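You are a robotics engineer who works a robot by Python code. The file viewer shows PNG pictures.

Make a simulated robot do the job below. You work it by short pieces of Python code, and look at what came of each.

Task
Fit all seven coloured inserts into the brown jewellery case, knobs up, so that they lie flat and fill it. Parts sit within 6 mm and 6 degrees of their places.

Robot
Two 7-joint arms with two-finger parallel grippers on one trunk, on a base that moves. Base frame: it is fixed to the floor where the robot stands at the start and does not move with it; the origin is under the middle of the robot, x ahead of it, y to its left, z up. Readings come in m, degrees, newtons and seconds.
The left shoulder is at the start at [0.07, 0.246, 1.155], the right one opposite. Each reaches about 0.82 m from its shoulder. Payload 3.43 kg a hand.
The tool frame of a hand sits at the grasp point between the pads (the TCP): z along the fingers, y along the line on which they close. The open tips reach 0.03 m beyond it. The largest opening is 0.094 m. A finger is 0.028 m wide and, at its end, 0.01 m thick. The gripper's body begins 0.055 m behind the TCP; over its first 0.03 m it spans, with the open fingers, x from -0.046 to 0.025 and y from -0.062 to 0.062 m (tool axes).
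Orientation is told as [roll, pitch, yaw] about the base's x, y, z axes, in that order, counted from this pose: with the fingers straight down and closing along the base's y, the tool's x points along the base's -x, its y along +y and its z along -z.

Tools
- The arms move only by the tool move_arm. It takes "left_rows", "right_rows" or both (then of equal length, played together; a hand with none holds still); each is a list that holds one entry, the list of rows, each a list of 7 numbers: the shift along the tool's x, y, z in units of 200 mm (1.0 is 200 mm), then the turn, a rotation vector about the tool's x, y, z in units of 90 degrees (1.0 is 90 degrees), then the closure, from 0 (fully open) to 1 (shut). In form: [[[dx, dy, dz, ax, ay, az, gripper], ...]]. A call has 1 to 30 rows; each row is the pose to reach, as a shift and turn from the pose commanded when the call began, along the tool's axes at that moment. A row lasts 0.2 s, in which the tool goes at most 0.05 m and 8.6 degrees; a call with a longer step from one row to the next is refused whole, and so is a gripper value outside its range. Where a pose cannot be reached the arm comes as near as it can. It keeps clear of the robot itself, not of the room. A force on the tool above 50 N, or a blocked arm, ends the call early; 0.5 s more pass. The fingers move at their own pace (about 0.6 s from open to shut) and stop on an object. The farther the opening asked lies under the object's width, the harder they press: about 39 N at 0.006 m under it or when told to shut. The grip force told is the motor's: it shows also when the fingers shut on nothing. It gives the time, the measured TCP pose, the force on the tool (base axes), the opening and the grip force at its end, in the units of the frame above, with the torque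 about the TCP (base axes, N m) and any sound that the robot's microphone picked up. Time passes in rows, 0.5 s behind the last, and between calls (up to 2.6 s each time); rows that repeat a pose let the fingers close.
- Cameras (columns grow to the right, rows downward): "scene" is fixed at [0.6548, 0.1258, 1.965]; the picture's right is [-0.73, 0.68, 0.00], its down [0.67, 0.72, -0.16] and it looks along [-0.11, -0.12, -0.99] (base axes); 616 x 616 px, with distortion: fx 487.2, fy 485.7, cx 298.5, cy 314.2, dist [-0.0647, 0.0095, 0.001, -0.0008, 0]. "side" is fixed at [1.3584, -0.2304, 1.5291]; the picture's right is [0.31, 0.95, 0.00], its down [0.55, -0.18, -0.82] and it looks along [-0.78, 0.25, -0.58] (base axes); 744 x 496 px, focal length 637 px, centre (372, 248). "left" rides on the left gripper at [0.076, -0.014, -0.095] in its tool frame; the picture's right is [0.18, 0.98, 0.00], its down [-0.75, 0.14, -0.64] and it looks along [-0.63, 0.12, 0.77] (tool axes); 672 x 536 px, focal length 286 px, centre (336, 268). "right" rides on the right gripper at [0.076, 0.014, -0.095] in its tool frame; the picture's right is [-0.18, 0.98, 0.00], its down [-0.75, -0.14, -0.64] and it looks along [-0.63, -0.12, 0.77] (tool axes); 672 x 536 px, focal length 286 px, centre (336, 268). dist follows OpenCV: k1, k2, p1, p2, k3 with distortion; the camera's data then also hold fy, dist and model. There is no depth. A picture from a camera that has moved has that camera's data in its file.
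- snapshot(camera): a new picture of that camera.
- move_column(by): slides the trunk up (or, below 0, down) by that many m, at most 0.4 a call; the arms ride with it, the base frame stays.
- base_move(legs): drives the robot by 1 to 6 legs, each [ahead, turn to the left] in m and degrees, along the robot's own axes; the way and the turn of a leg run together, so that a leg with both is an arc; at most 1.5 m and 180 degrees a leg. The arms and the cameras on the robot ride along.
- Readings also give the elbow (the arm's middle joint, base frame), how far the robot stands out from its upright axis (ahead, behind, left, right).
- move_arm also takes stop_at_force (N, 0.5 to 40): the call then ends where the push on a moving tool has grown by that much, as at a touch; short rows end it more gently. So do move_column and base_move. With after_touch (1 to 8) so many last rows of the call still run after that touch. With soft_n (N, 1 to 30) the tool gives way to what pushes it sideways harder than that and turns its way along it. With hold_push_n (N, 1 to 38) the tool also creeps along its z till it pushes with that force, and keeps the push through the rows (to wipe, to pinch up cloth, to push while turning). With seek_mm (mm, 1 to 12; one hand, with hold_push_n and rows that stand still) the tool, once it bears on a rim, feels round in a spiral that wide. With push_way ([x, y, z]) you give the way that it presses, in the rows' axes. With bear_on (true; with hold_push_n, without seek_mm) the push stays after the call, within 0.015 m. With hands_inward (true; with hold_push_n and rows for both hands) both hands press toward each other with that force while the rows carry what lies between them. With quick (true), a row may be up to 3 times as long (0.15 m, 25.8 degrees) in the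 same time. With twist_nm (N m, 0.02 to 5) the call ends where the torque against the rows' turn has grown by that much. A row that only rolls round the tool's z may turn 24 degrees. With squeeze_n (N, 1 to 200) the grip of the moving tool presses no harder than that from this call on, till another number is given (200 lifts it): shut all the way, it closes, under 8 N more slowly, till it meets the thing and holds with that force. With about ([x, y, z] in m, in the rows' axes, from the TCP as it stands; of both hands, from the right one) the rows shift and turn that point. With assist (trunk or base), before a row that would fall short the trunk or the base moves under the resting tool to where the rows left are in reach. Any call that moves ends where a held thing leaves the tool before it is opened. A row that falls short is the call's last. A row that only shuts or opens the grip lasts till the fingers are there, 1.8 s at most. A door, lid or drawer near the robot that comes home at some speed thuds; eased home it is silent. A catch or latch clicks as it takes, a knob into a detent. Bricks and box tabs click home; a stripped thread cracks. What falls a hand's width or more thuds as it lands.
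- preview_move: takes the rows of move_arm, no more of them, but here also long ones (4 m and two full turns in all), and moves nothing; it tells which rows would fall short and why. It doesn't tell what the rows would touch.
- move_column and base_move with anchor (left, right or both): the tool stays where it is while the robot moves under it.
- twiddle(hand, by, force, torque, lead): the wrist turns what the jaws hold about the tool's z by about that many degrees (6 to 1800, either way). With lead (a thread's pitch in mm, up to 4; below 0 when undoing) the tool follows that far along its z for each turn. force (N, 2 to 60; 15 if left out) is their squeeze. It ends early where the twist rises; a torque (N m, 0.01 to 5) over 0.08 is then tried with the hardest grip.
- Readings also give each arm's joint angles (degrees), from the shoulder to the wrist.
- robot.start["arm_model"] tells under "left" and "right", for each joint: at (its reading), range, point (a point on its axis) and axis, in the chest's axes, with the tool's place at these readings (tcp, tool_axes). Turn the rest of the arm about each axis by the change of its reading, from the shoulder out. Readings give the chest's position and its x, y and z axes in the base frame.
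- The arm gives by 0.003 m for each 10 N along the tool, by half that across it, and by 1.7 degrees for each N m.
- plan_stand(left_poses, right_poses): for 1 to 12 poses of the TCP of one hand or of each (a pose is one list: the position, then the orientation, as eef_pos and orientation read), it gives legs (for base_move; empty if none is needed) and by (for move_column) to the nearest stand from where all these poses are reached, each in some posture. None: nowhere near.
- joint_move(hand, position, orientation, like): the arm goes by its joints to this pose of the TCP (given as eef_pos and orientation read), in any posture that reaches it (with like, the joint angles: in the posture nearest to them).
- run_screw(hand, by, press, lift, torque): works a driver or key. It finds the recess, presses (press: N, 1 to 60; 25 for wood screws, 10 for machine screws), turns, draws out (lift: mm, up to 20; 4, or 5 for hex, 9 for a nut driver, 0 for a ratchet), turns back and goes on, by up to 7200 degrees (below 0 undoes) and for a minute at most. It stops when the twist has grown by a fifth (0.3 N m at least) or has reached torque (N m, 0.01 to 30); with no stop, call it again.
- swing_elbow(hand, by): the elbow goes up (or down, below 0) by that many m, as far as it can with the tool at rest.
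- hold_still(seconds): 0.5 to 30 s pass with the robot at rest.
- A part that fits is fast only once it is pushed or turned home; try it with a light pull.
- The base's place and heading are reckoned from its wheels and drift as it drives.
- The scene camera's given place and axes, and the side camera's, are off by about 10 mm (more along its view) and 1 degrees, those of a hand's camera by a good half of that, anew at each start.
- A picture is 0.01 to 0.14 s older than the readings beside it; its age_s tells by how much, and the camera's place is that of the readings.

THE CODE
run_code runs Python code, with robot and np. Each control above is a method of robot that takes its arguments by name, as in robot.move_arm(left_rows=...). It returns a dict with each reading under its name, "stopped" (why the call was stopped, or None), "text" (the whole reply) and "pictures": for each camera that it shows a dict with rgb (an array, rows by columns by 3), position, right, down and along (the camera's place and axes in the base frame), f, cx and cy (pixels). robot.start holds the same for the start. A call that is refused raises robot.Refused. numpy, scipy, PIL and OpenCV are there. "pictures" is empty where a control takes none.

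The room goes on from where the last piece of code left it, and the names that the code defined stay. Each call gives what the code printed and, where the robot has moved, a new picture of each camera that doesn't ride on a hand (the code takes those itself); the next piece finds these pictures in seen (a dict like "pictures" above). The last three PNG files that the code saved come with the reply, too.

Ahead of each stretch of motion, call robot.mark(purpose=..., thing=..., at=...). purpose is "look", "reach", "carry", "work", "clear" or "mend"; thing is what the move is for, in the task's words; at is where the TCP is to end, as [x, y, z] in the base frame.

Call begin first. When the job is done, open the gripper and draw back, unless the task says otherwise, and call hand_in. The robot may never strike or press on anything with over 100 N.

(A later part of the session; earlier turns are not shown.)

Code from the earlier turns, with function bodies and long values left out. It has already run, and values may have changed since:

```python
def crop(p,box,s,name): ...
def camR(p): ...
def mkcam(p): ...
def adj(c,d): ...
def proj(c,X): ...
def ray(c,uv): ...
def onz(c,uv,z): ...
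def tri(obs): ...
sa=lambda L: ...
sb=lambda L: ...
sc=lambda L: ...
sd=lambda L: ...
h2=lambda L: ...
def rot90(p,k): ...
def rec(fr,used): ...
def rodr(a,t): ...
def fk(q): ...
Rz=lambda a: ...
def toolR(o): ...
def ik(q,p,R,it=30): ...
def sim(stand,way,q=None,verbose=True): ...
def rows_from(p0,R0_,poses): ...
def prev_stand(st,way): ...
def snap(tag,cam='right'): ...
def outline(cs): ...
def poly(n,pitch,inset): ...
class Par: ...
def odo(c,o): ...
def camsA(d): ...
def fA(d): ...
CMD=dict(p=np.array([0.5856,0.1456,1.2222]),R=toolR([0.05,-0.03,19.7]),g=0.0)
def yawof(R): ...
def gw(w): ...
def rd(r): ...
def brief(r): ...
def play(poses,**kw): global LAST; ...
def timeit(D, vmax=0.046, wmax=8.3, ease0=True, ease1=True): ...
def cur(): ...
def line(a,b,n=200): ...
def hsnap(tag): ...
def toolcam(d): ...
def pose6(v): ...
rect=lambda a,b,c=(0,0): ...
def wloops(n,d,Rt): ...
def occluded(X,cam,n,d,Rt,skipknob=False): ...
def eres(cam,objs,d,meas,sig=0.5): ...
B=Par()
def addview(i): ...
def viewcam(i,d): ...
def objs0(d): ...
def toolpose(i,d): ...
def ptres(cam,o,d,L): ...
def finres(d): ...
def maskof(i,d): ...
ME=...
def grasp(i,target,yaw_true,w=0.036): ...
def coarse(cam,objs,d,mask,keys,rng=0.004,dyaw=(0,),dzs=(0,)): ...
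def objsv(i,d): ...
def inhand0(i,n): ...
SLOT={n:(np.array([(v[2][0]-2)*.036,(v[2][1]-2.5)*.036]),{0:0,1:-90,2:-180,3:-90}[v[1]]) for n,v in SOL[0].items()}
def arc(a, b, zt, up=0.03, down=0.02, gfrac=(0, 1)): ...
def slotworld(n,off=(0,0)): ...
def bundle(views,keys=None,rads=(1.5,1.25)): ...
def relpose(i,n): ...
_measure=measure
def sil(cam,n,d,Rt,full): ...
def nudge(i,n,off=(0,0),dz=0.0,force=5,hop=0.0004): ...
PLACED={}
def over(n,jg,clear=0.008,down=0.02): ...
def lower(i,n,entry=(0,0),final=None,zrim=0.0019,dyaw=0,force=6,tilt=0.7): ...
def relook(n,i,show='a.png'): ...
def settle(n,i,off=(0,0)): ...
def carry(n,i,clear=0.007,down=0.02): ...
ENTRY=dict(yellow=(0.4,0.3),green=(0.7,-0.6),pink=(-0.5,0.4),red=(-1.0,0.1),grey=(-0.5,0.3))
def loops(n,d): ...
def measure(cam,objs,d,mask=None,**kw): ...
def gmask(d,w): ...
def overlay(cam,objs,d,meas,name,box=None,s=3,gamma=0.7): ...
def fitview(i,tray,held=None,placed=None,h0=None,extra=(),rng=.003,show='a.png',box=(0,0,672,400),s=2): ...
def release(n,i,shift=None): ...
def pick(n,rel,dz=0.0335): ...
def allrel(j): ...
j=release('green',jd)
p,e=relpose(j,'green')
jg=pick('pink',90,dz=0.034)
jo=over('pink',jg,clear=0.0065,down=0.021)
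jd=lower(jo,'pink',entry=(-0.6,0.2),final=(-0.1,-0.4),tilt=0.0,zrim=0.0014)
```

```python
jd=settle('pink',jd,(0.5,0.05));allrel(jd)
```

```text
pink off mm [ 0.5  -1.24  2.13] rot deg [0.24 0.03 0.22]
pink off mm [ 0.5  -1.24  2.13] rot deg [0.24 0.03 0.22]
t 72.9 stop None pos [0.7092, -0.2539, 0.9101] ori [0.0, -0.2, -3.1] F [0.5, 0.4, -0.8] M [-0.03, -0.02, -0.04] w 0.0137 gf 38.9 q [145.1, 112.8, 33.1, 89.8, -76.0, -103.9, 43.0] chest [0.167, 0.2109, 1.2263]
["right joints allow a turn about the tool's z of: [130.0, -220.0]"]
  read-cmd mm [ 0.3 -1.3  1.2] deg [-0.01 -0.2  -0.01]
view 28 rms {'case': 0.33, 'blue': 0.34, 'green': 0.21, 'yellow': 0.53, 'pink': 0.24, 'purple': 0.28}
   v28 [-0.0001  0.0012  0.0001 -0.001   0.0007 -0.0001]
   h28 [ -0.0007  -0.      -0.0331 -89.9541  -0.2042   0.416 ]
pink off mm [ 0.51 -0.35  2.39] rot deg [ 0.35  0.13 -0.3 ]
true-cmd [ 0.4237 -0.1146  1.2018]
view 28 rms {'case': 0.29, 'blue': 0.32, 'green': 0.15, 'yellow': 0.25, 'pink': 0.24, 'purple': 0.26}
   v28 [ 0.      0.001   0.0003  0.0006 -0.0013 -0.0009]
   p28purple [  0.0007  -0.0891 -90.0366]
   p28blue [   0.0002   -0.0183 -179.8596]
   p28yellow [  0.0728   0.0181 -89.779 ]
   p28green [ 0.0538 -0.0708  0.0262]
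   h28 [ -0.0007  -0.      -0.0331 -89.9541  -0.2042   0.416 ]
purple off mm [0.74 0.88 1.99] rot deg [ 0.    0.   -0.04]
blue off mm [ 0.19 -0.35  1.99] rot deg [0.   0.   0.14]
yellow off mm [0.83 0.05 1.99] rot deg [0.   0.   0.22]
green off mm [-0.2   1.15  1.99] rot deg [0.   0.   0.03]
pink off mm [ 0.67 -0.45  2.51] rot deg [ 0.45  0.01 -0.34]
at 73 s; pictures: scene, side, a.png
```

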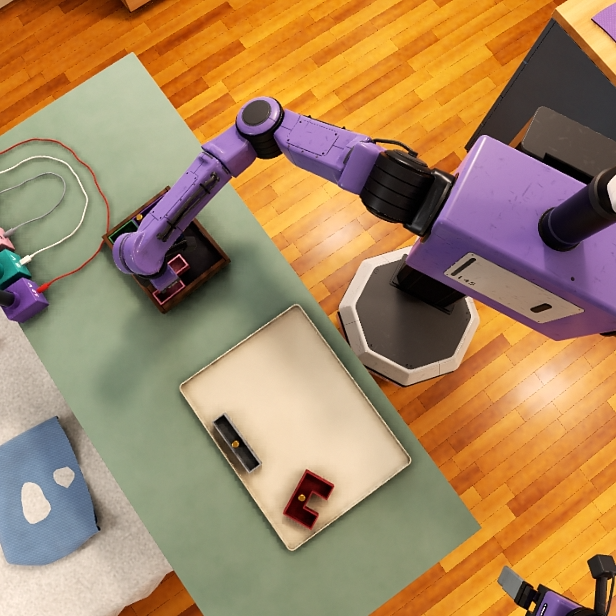

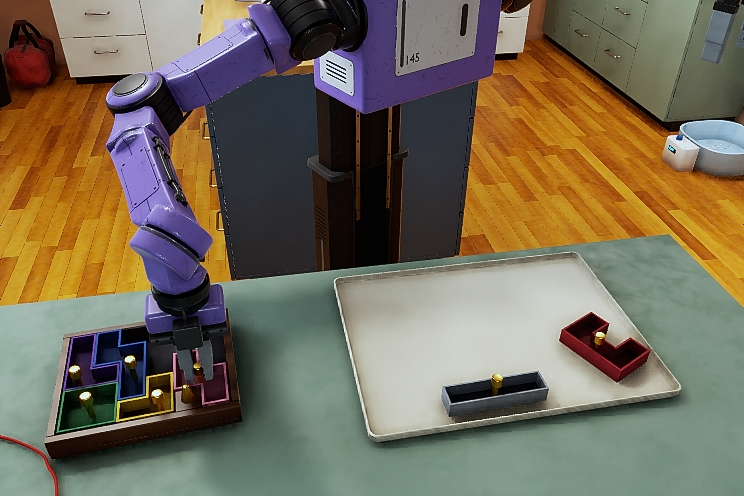

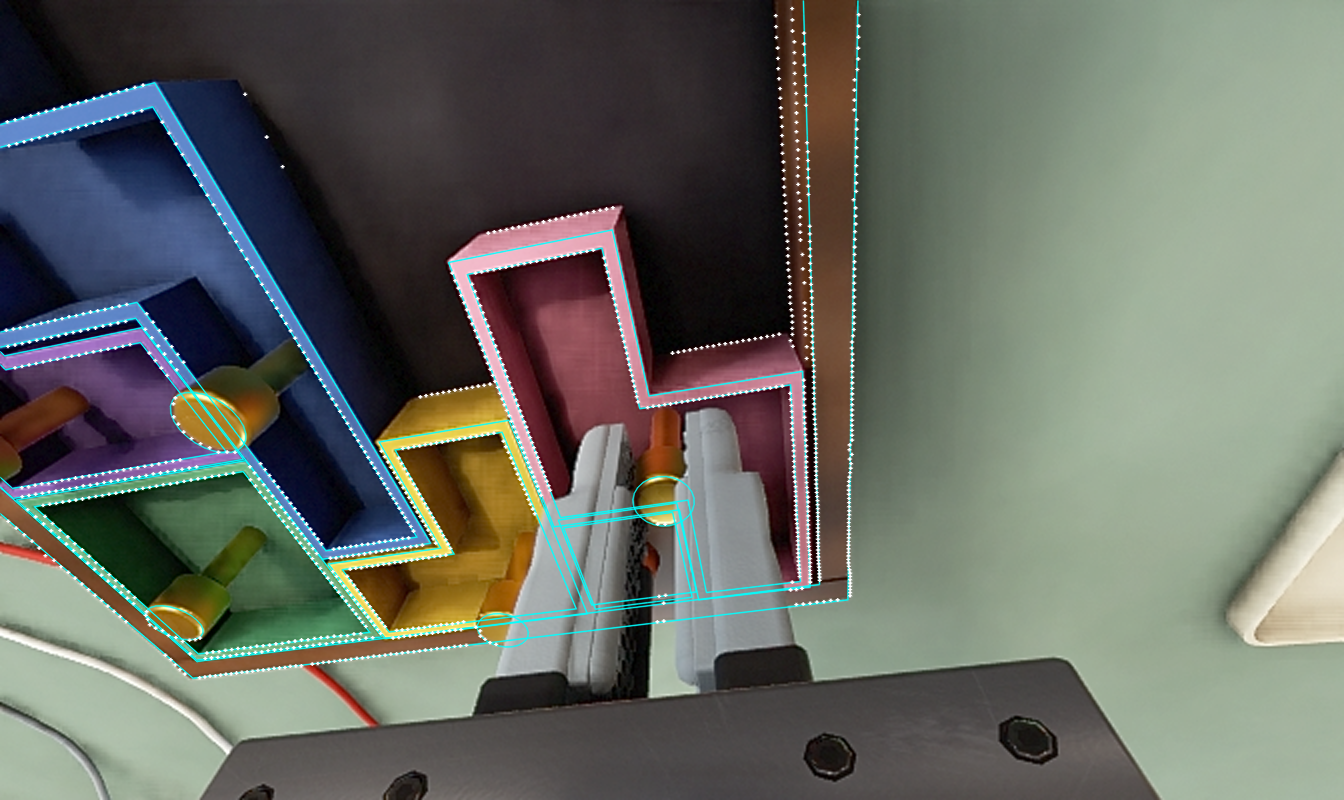

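```python
j=release('pink',jd)
p,e=relpose(j,'pink');assert np.abs(p[:2]-SLOT['pink'][0]).max()<0.0012 and abs(p[1]-SLOT['pink'][0][1])<0.0007
jg=pick('red',90,dz=0.0345)
```

```text
pink off mm [ 0.67 -0.45  2.51] rot deg [ 0.45  0.01 -0.34]
t 74.4 stop None pos [0.7067, -0.2517, 0.9435] ori [0.1, -0.3, -3.1] F [-0.3, 0.4, -0.3] M [-0.01, 0.02, -0.01] w 0.0253 gf 0.2 q [143.1, 112.8, 39.7, 92.4, -72.1, -110.9, 46.8] chest [0.1665, 0.2099, 1.2243]
["right joints allow a turn about the tool's z of: [130.0, -220.0]"]
  read-cmd mm [-2.2  0.9 -0.4] deg [ 0.08 -0.3  -0.01]
view 29 rms {'case': 0.28, 'blue': 0.29, 'green': 0.15, 'yellow': 0.26, 'pink': 0.28, 'purple': 0.26}
   v29 [-0.0002  0.0006 -0.0001  0.     -0.001  -0.0002]
   p29 [  0.0367   0.0719 -90.3772]
pink off mm [ 0.67 -0.06  1.99] rot deg [ 0.    0.   -0.38]
true-cmd [-0.7769  0.5619  0.2373]
pink off mm [ 0.67 -0.06  1.99] rot deg [ 0.    0.   -0.38]
t 79.1 stop None pos [0.8115, 0.3129, 0.9023] ori [-0.2, 0.2, 108.5] F [-0.4, -0.3, 0.2] M [0.01, 0.0, 0.05] w 0.0135 gf 39.1 q [90.6, 7.5, 55.1, 44.9, -41.3, -78.8, -34.9] chest [0.1666, 0.21, 1.2246]
['right_mean force: [0.18, 0.03, -0.1]', "right joints allow a turn about the tool's z of: [220.0, -140.0]"]
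  read-cmd mm [-0.8 -0.8 -0.4] deg [-0.13 -0.25  0.03]
no static edges
view 30 rms {'red': 0.14}
   v30 [ 0.  0.  0.  0.  0. -0.]
   h30 [ -0.0002  -0.      -0.034  -90.2473  -0.1199   0.4642]
true-cmd [-0.0921 -1.1487 -0.968 ]
at 79 s; pictures: scene, side, a.png, b.png
```

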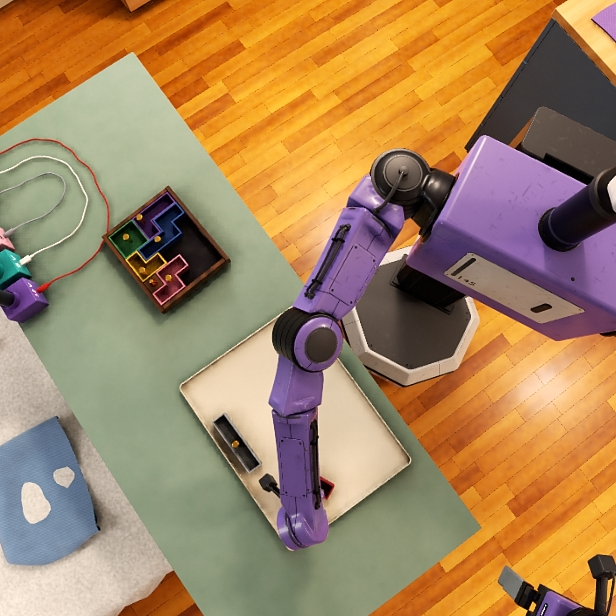

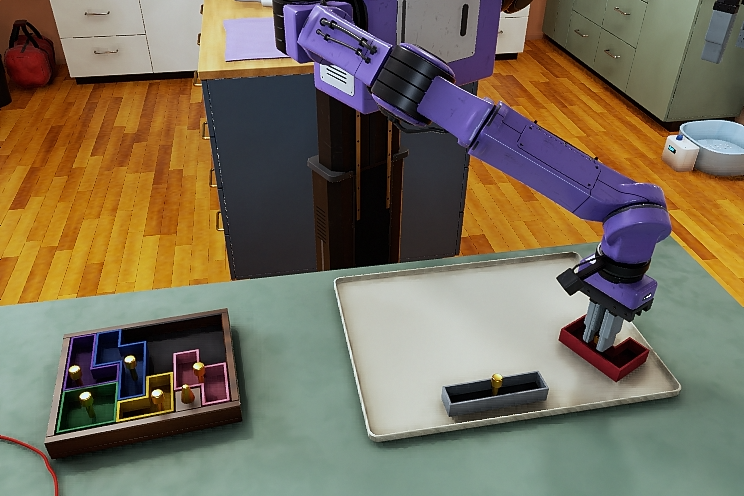

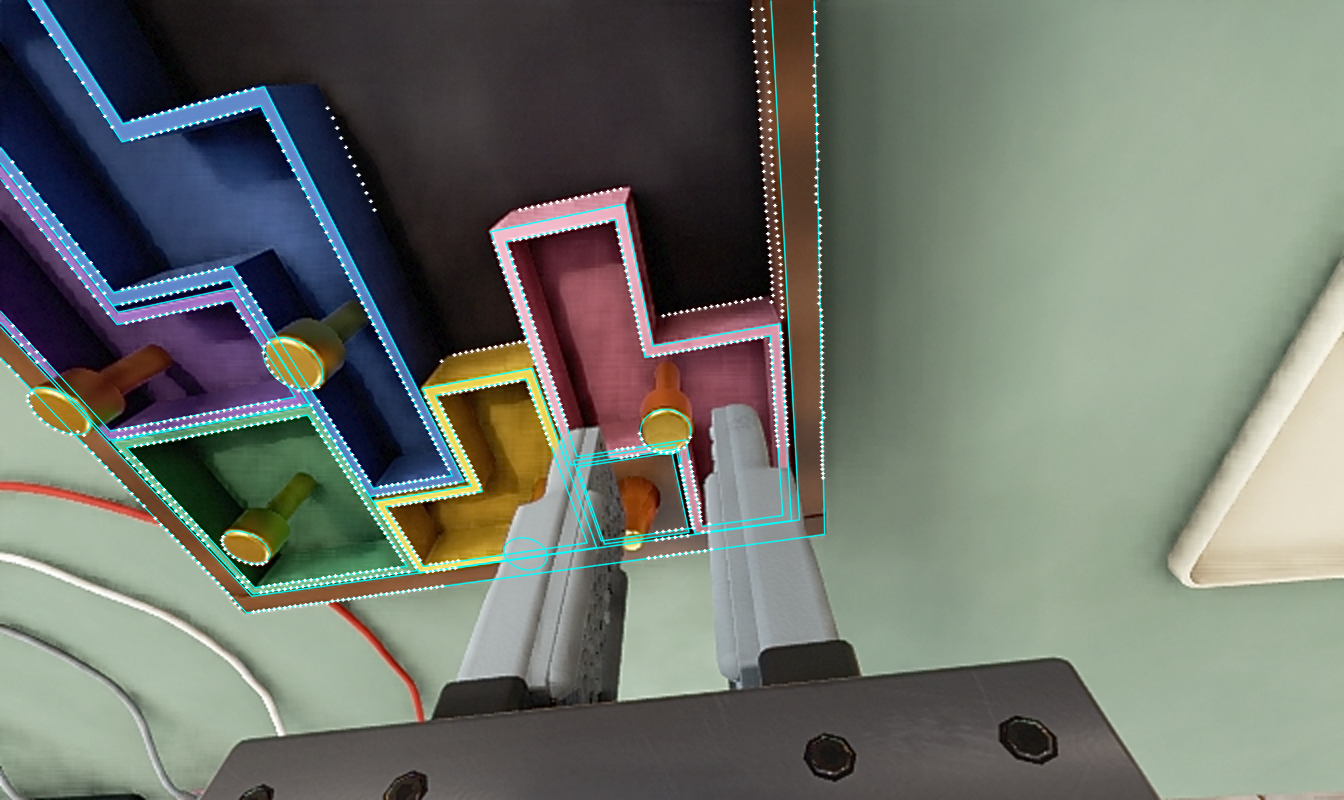

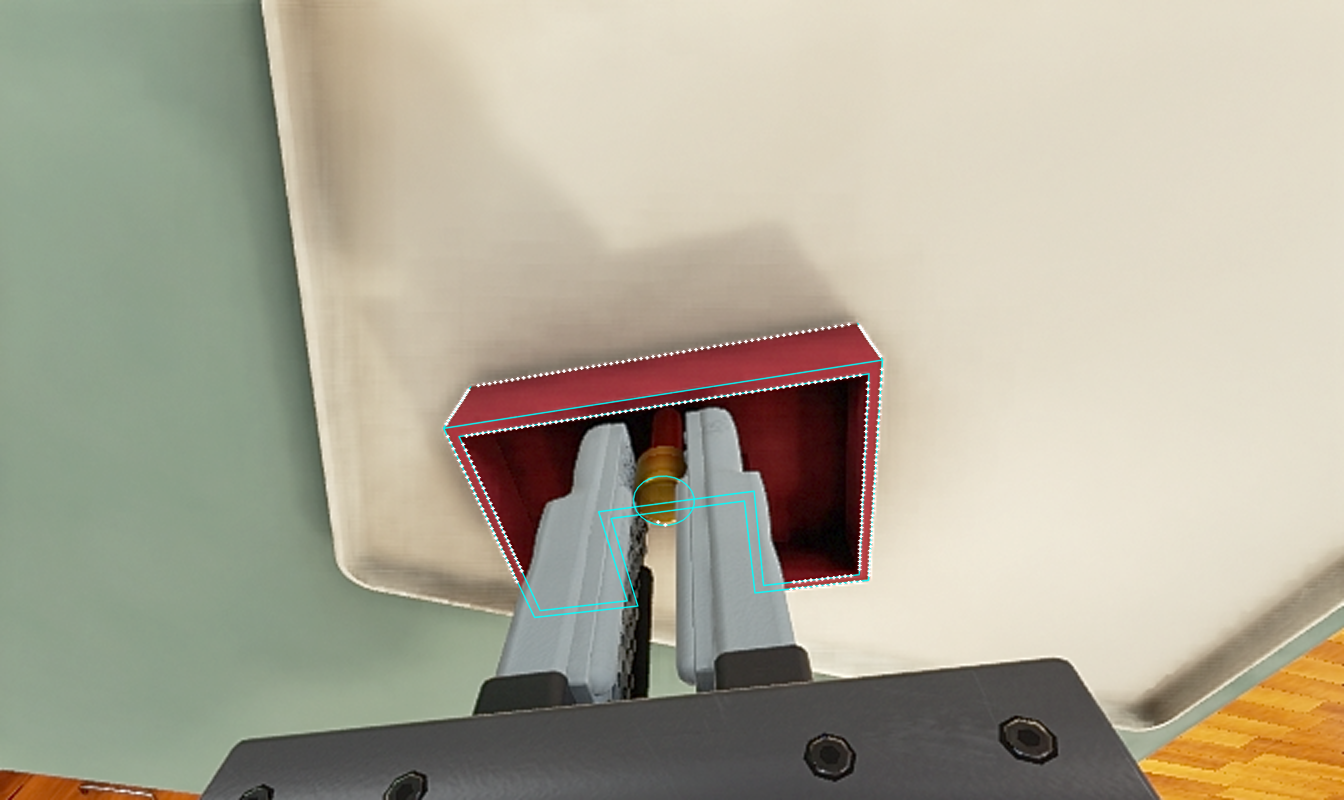

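```python
OFFC=np.array([-0.0003,0.0006,0.0]);ENTRY['red']=(-0.6,0.1)
jo=over('red',jg,clear=0.006,down=0.019)
allrel(jo)
```

```text
t 83.5 stop None pos [0.6344, -0.2684, 0.9364] ori [0.1, 0.0, -2.3] F [-0.6, 0.1, -1.4] M [-0.03, -0.01, -0.02] w 0.0135 gf 39.1 q [139.4, 130.8, 51.6, 104.7, -75.0, -124.1, 47.4] chest [0.1672, 0.2109, 1.2259]
["right joints allow a turn about the tool's z of: [130.0, -230.0]"]
  read-cmd mm [-0.9 -1.1 -2.2] deg [ 0.1  -0.    0.28]
view 31 rms {'case': 0.43, 'blue': 0.4, 'green': 0.19, 'yellow': 0.32, 'red': 0.23, 'pink': 0.29, 'purple': 0.24}
   v31 [ 0.0017 -0.0006  0.0005 -0.0003  0.0024 -0.0032]
   h31 [ -0.0005  -0.0001  -0.0337 -90.2015  -0.3492   0.4989]
red off mm [ 0.63 -0.55 29.66] rot deg [ 0.53  0.57 -0.04]
true-cmd [ 1.3084 -0.07   -0.6541]
view 31 rms {'case': 0.22, 'blue': 0.26, 'green': 0.14, 'yellow': 0.13, 'red': 0.23, 'pink': 0.29, 'purple': 0.21}
   v31 [ 0.0022 -0.0007  0.0005 -0.0012  0.0027 -0.    ]
   p31purple [  0.0017  -0.0892 -89.8424]
   p31blue [   0.0011   -0.0182 -179.7268]
   p31yellow [  0.0731   0.0181 -89.8226]
   p31green [ 0.0545 -0.0708  0.1486]
   p31pink [  0.0369   0.0722 -90.6023]
   h31 [ -0.0005  -0.0001  -0.0337 -90.2013  -0.3493   0.4993]
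purple off mm [1.73 0.79 1.99] rot deg [0.   0.   0.16]
blue off mm [ 1.13 -0.21  1.99] rot deg [0.   0.   0.27]
yellow off mm [1.09 0.07 1.99] rot deg [0.   0.   0.18]
green off mm [0.49 1.17 1.99] rot deg [0.   0.   0.15]
pink off mm [0.92 0.22 1.99] rot deg [ 0.   0.  -0.6]
red off mm [ 1.06 -0.57 29.59] rot deg [0.48 0.59 0.14]
at 84 s; pictures: scene, side, a.png
```

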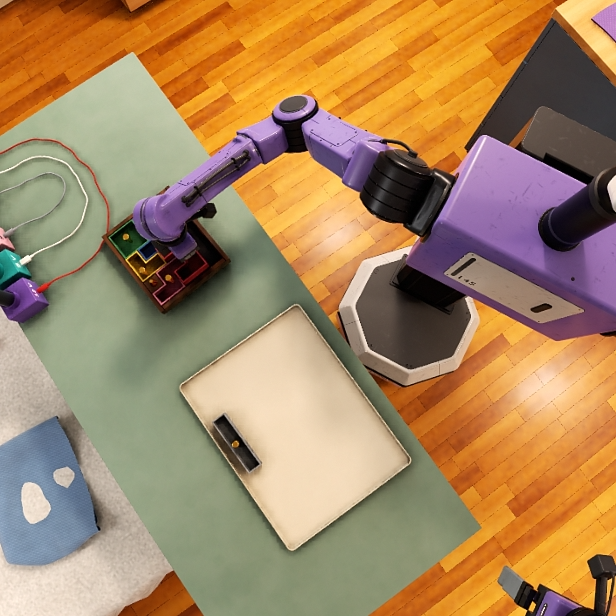

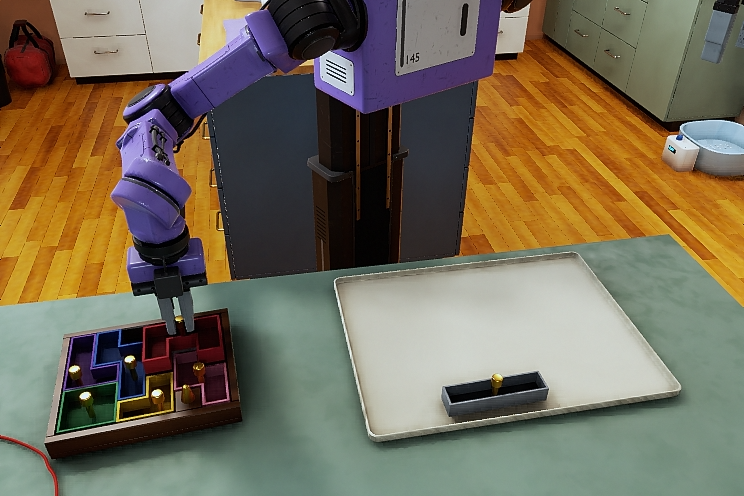

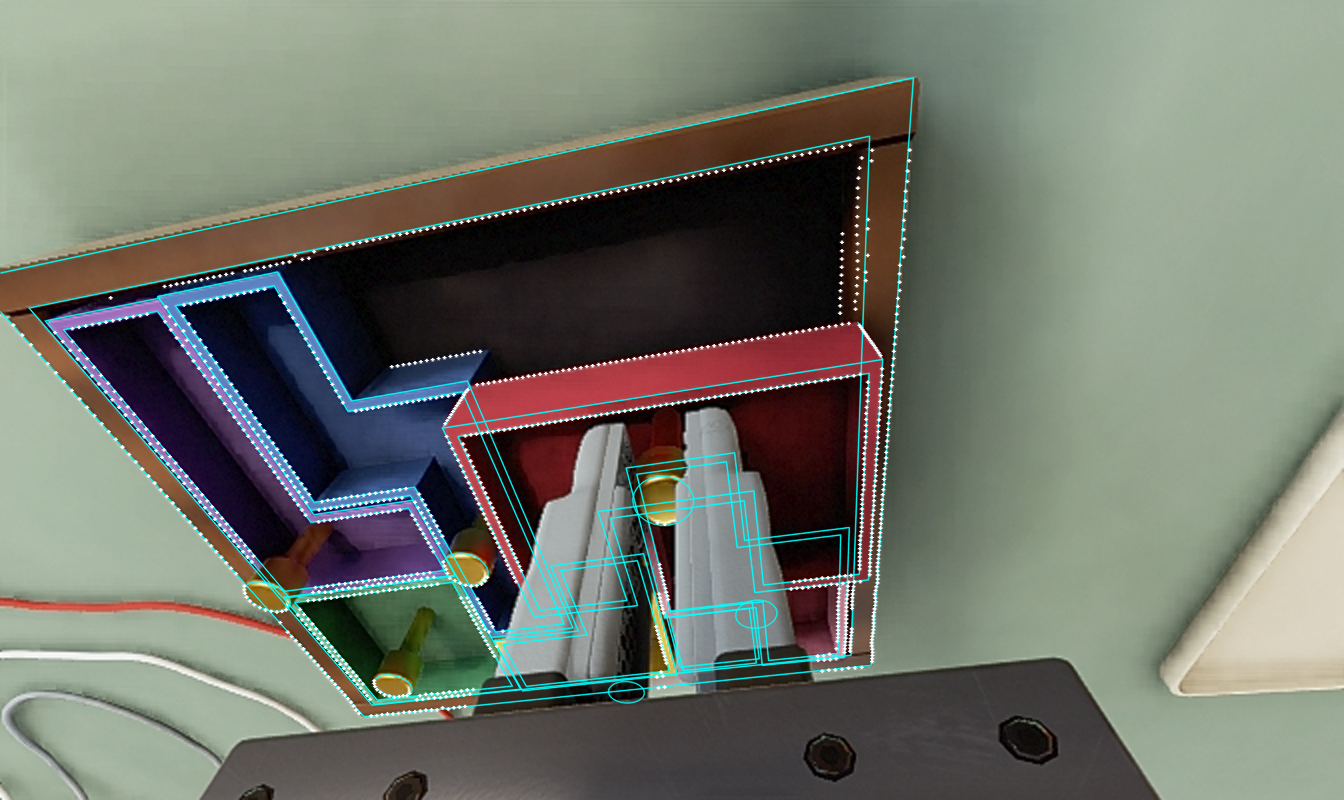

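```python
def _measure2(cam,objs,d,mask=None,**kw):
    m=_measure(cam,objs,d,mask,**kw);out={}
    for (key,lk),v in m.items():
        ok=np.ones(len(v[0]),bool)
        if key=='case':
            far=np.linalg.norm(cam['t']-objs[key][1][1])/cam['f']>0.0011
            if far and lk in 'tiqrsf':continue
            V=wloops('case',d,objs[key][1])[lk];a=V[v[0]];e=V[(v[0]+1)%4]-a;no=np.cross(e,[0,0,1]);no/=np.linalg.norm(no,axis=1)[:,None]
            if lk in 'tif':no=-no
            vv=cam['t']-a;tn=(no*vv).sum(1)/vv[:,2];sl=d['cdim'][3]/d['cdim'][4]
            if lk in 'oq':ok&=tn>-sl
            if lk=='i':ok&=tn>0.15
            if lk in 'ur':ok&=(tn<=-sl)|(tn>0.15)
            if lk in 'fs':ok&=tn>0.1
            if lk=='o':ok&=tn<0
            if lk=='u':ok&=tn<=-sl
            if lk in 'qrs':ok&=v[0]!=1
            if lk in 'tiqr':v=v[:4]+(v[4]*0.6,)
        if ok.any():out[(key,lk)]=tuple(a[ok] for a in v)
    return out
PLACED.update(purple='p28purple',blue='p28blue',yellow='p28yellow',green='p28green',pink='p29')
B.v['v31'][:]=0
fitview(jo,[],'red',PLACED,B.v['h31'],show=None);relpose(jo,'red');allrel(jo);print('true-cmd',(toolpose(jo,B.v)[1]-CMD['p'])*1e3)
overlay(viewcam(jo,B.v),objsv(jo,B.v),B.v,ME[jo],'a.png',(120,20,480,350),4,0.6)
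```

```text
view 31 rms {'case': 0.2, 'blue': 0.3, 'green': 0.18, 'yellow': 0.12, 'red': 0.23, 'pink': 0.38, 'purple': 0.24}
   v31 [ 0.0009 -0.0007  0.0005 -0.0002 -0.0002  0.0004]
   h31 [ -0.0005  -0.0001  -0.0337 -90.2013  -0.3493   0.4993]
red off mm [-0.07 -0.67 29.61] rot deg [0.54 0.43 0.17]
view 31 rms {'case': 0.18, 'blue': 0.25, 'green': 0.13, 'yellow': 0.06, 'red': 0.23, 'pink': 0.27, 'purple': 0.19}
   v31 [ 0.0009 -0.0007  0.0006 -0.0003  0.0006  0.0004]
   p31purple [  0.0007  -0.0893 -89.9384]
   p31blue [   0.0001   -0.0183 -179.7923]
   p31yellow [  0.0728   0.018  -89.7787]
   p31green [ 0.0537 -0.071   0.106 ]
   p31pink [  0.0366   0.0722 -90.3886]
   h31 [ -0.0005  -0.0001  -0.0337 -90.2013  -0.3493   0.4993]
purple off mm [0.7  0.65 1.99] rot deg [0.   0.   0.06]
blue off mm [ 0.1  -0.35  1.99] rot deg [0.   0.   0.21]
yellow off mm [ 0.83 -0.04  1.99] rot deg [0.   0.   0.22]
green off mm [-0.34  0.95  1.99] rot deg [0.   0.   0.11]
pink off mm [0.62 0.16 1.99] rot deg [ 0.    0.   -0.39]
red off mm [-0.13 -0.67 29.75] rot deg [0.53 0.48 0.17]
true-cmd [ 0.4897 -0.1499 -0.5645]
at 84 s; pictures: a.png
```

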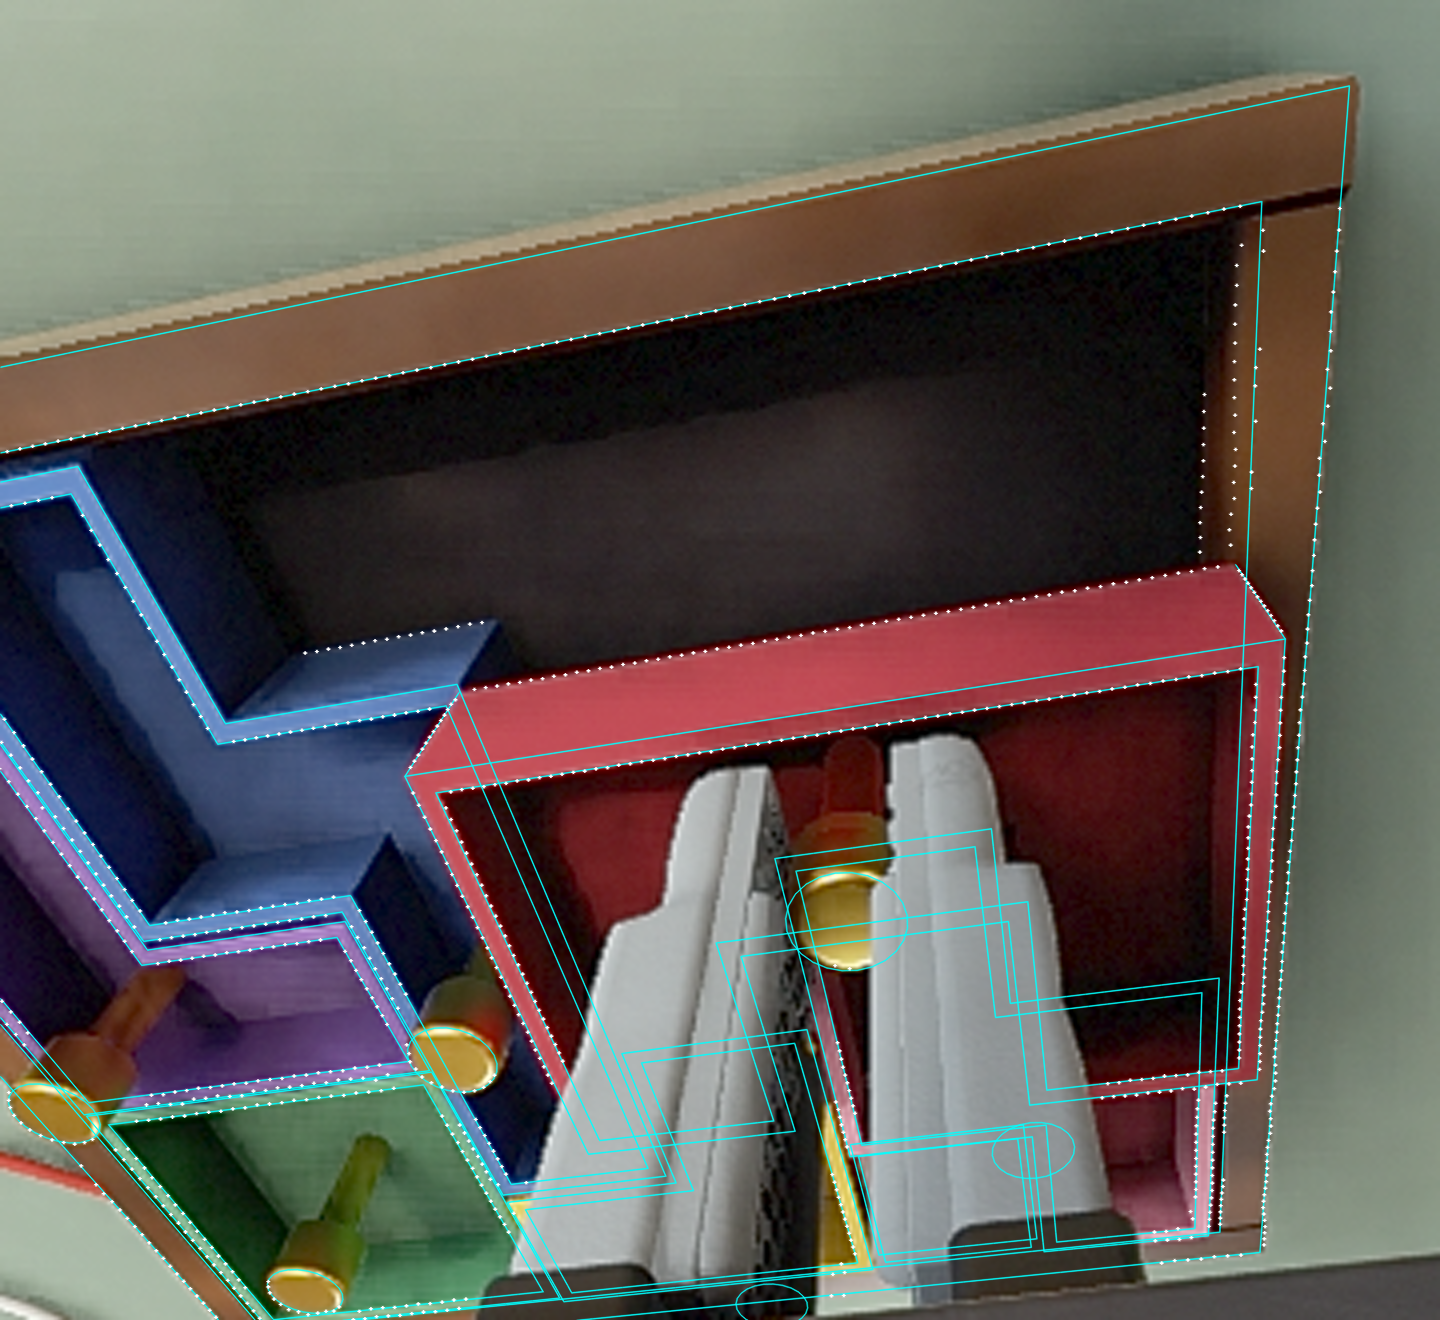

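```python
jd=lower(jo,'red',entry=(-0.3,0.1),final=(0.5,-0.1),tilt=0.3,zrim=0.0013);allrel(jd)
```

```text
red off mm [-0.13 -0.67 29.75] rot deg [0.53 0.48 0.17]
t 85.5 stop None pos [0.6354, -0.2667, 0.9094] ori [-0.4, -0.3, -3.0] F [-0.8, -0.6, 0.8] M [0.06, 0.06, 0.02] w 0.0135 gf 39.1 q [141.6, 133.1, 47.7, 103.3, -81.0, -119.9, 44.3] chest [0.1669, 0.2092, 1.2272]
["right joints allow a turn about the tool's z of: [130.0, -220.0]"]
  read-cmd mm [-0.5 -0.1 -0.7] deg [-0.25 -0.15 -0.26]
view 32 rms {'case': 0.19, 'blue': 0.3, 'green': 0.17, 'yellow': 0.08, 'red': 0.31, 'pink': 0.23, 'purple': 0.22}
   v32 [ 0.0003  0.0006  0.0003 -0.0016 -0.0001 -0.0001]
   h32 [ -0.0004  -0.0001  -0.0338 -90.1798   0.0064   0.6083]
red off mm [-0.04  0.46  2.46] rot deg [ 0.35 -0.26 -0.28]
true-cmd [-0.2511  0.5519  0.6665]
view 32 rms {'case': 0.18, 'blue': 0.29, 'green': 0.15, 'yellow': 0.06, 'red': 0.31, 'pink': 0.25, 'purple': 0.2}
   v32 [ 0.0003  0.0005  0.0005 -0.0005 -0.0002  0.0004]
   p32purple [  0.0008  -0.0894 -89.9743]
   p32blue [   0.0001   -0.0185 -179.775 ]
   p32yellow [  0.0728   0.0179 -89.777 ]
   p32green [ 0.0537 -0.0711  0.137 ]
   p32pink [  0.0367   0.0722 -90.4269]
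   h32 [ -0.0004  -0.0001  -0.0338 -90.1798   0.0065   0.6081]
purple off mm [0.78 0.63 1.99] rot deg [0.   0.   0.03]
blue off mm [ 0.14 -0.5   1.99] rot deg [0.   0.   0.23]
yellow off mm [ 0.83 -0.06  1.99] rot deg [0.   0.   0.22]
green off mm [-0.27  0.94  1.99] rot deg [0.   0.   0.14]
pink off mm [0.75 0.16 1.99] rot deg [ 0.    0.   -0.43]
red off mm [-0.06  0.37  2.61] rot deg [ 0.42 -0.27 -0.25]
at 86 s; pictures: scene, side, a.png
```

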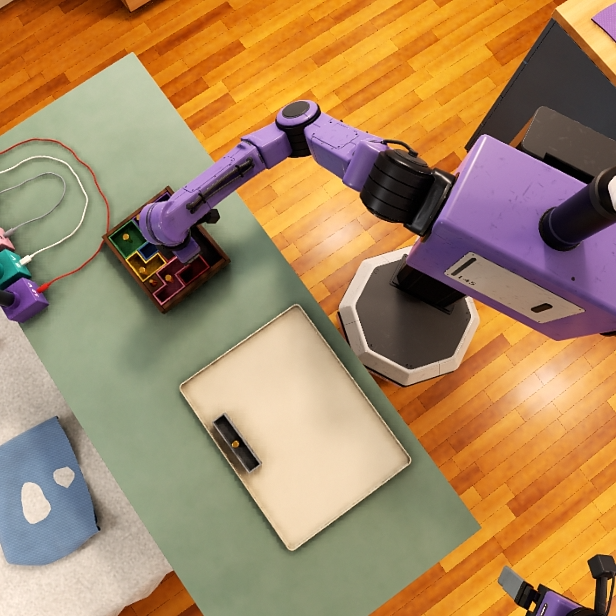

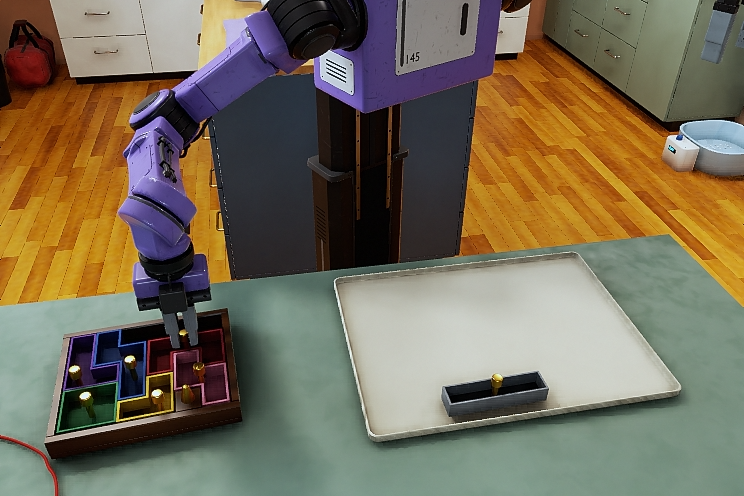

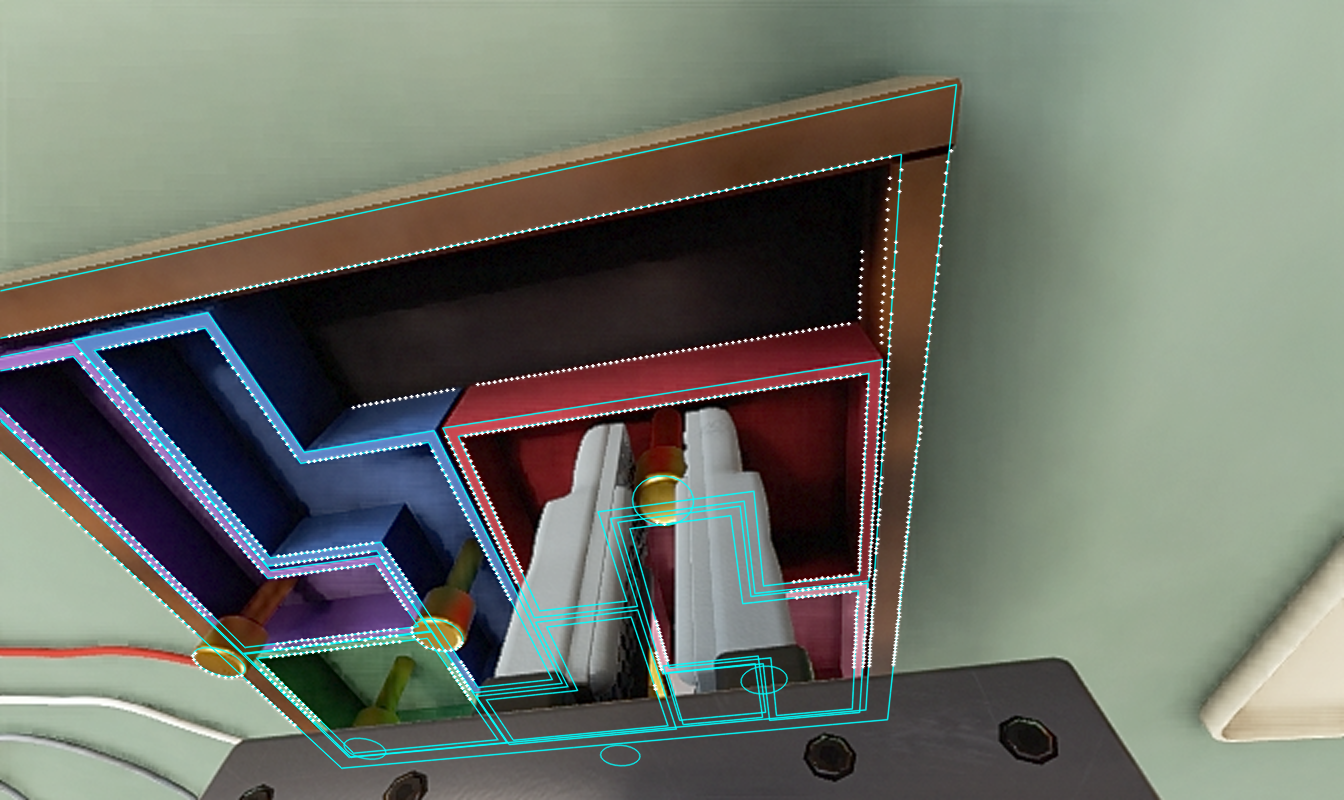

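```python
j=release('red',jd,(0.6,0,-0.3))
p,e=relpose(j,'red');assert p[0]-SLOT['red'][0][0]>-0.0004
OFFT=np.array([0.0006,0.0002,0.0])
jg=pick('grey',0,dz=0.0345)
```

```text
red off mm [-0.06  0.37  2.61] rot deg [ 0.42 -0.27 -0.25]
t 87.4 stop None pos [0.6365, -0.2659, 0.944] ori [-0.3, -0.3, -2.9] F [-0.7, -1.1, 0.5] M [0.0, 0.0, -0.02] w 0.0255 gf 0.0 q [139.1, 130.0, 52.3, 105.2, -74.1, -124.8, 49.0] chest [0.1661, 0.2117, 1.2259]
["right joints allow a turn about the tool's z of: [130.0, -230.0]"]
  read-cmd mm [ 0.   0.8 -0.8] deg [-0.15 -0.15 -0.16]
view 33 rms {'case': 0.26, 'blue': 0.27, 'green': 0.14, 'yellow': 0.11, 'red': 0.25, 'pink': 0.25, 'purple': 0.19}
   v33 [-0.0013  0.0006 -0.0002  0.0002  0.0006  0.0019]
   p33 [ -0.0344   0.0547 -90.3317]
red off mm [1.57 0.75 1.99] rot deg [ 0.    0.   -0.33]
true-cmd [1.5437 0.8631 0.84  ]
red off mm [1.57 0.75 1.99] rot deg [ 0.    0.   -0.33]
t 91.1 stop None pos [0.8419, 0.1304, 0.9039] ori [0.1, -0.2, -5.7] F [0.4, 1.1, 0.7] M [0.06, -0.02, -0.04] w 0.0134 gf 39.1 q [102.2, 31.3, 40.8, 65.5, -40.1, -67.6, 64.1] chest [0.1661, 0.2119, 1.2256]
['right_mean force: [0.11, 0.33, -0.28]', "right joints allow a turn about the tool's z of: [150.0, -250.0]"]
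  read-cmd mm [-0.8 -0.8  1.2] deg [ 0.08 -0.21 -0.26]
no static edges
view 34 rms {'grey': 0.19}
   v34 [ 0. -0.  0. -0.  0. -0.]
   h34 [-0.0003 -0.0001 -0.0356  0.2666 -0.0949 -0.2921]
true-cmd [-0.4375 -0.9884  1.2398]
at 91 s; pictures: scene, side, a.png, b.png
```

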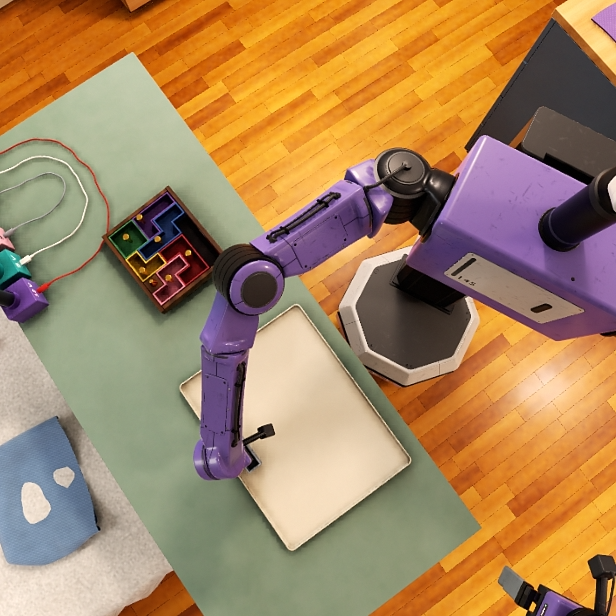

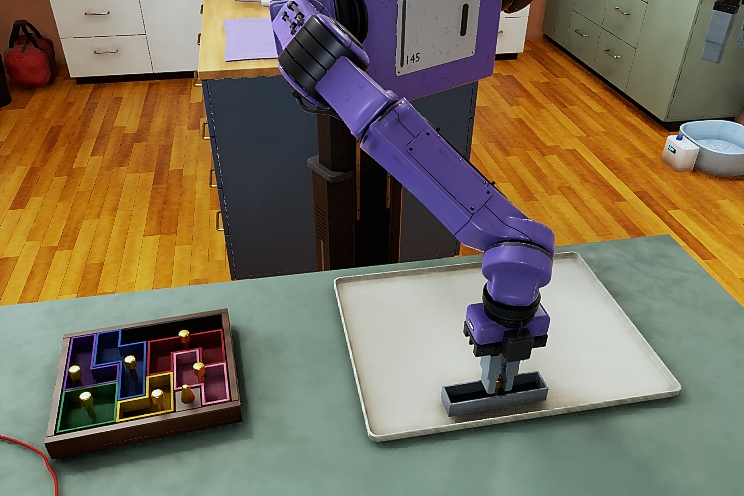

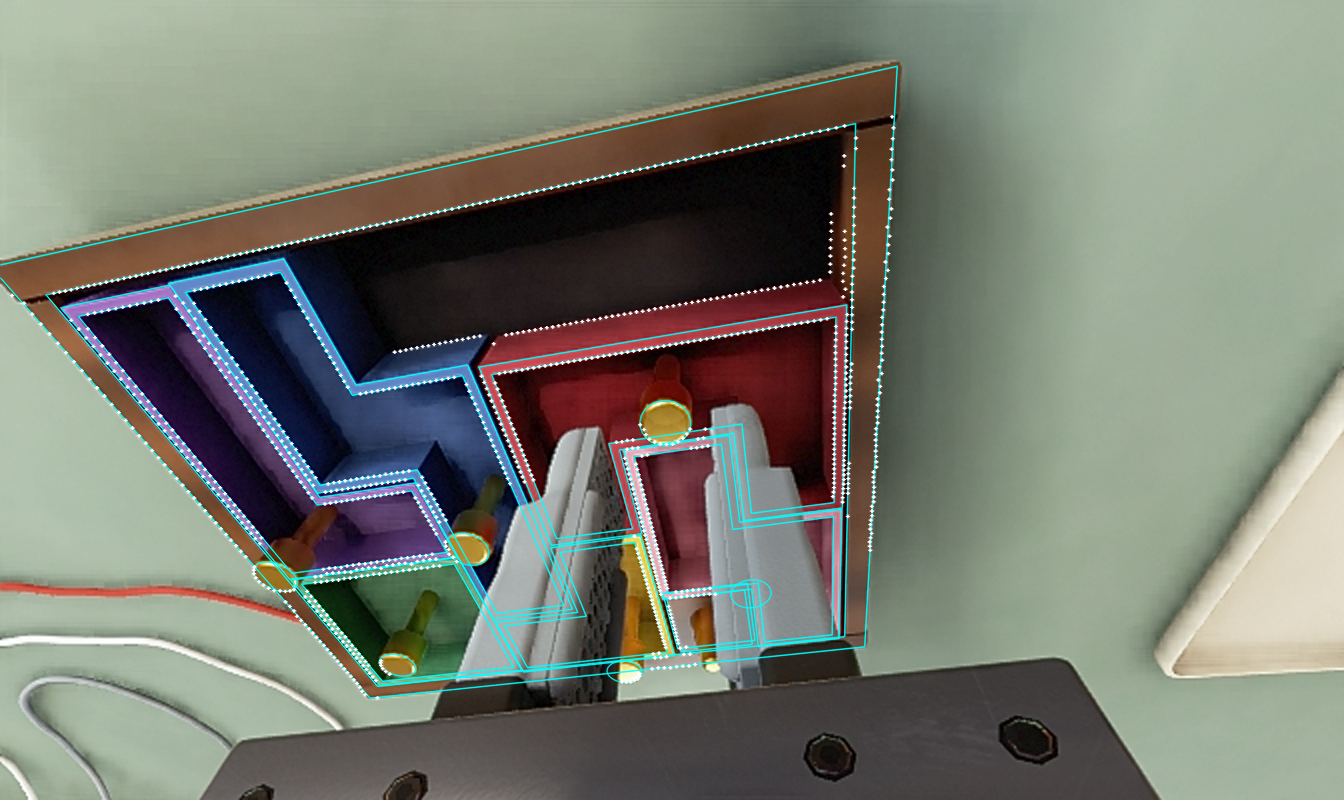

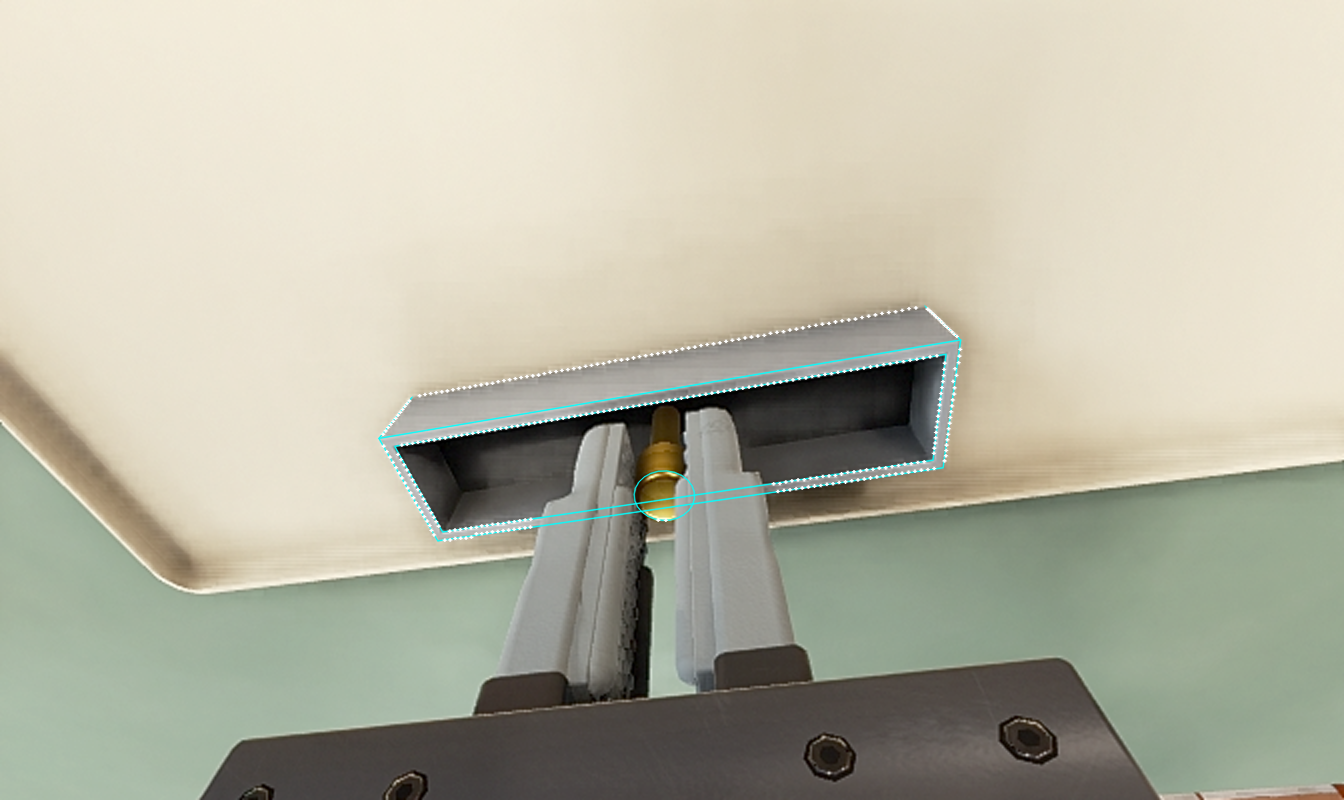

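```python
OFFC=np.array([0.0002,0.0002,0.0]);ENTRY['grey']=(-0.2,0.0)
jo=over('grey',jg,clear=0.006,down=0.024)
allrel(jo)
```

```text
t 95.0 stop None pos [0.598, -0.2828, 0.9414] ori [0.0, 0.1, -3.4] F [0.1, -0.3, -0.9] M [0.02, 0.01, -0.05] w 0.0134 gf 39.1 q [130.8, 135.3, 59.2, 109.1, -73.5, -123.0, 45.1] chest [0.1663, 0.2115, 1.2257]
["right joints allow a turn about the tool's z of: [130.0, -220.0]"]
  read-cmd mm [-0.5  0.3  1.3] deg [ 0.01  0.1  -0.31]
view 35 rms {'case': 0.24, 'grey': 0.1, 'blue': 0.43, 'green': 0.17, 'yellow': 0.32, 'red': 0.23, 'pink': 0.31, 'purple': 0.17}
   v35 [ 0.0008 -0.0006  0.0014 -0.     -0.0036 -0.0002]
   h35 [-0.0004 -0.0002 -0.0355  0.2788 -0.0061 -0.1692]
grey off mm [-1.04  0.44 32.01] rot deg [ 0.13 -0.16 -0.23]
true-cmd [-0.5288  0.7362  1.906 ]
view 35 rms {'case': 0.2, 'grey': 0.1, 'blue': 0.5, 'green': 0.09, 'yellow': 0.24, 'red': 0.2, 'pink': 0.29, 'purple': 0.16}
   v35 [ 0.0008 -0.0003  0.0013 -0.0011 -0.0046 -0.0006]
   p35purple [  0.0009  -0.0894 -90.1227]
   p35blue [   0.0004   -0.0186 -179.8275]
   p35yellow [  0.073    0.0179 -89.7748]
   p35green [ 0.054  -0.0713  0.1563]
   p35pink [  0.037    0.0723 -90.3553]
   p35red [ -0.0342   0.0549 -90.3067]
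   h35 [-0.0004 -0.0002 -0.0355  0.2789 -0.0059 -0.1692]
purple off mm [0.9  0.62 1.99] rot deg [ 0.    0.   -0.12]
blue off mm [ 0.36 -0.62  1.99] rot deg [0.   0.   0.17]
yellow off mm [ 1.03 -0.06  1.99] rot deg [0.   0.   0.23]
green off mm [0.02 0.73 1.99] rot deg [0.   0.   0.16]
pink off mm [0.95 0.31 1.99] rot deg [ 0.    0.   -0.36]
red off mm [1.79 0.94 1.99] rot deg [ 0.    0.   -0.31]
grey off mm [-1.    0.67 31.94] rot deg [ 0.08 -0.22 -0.25]
at 95 s; pictures: scene, side, a.png
```

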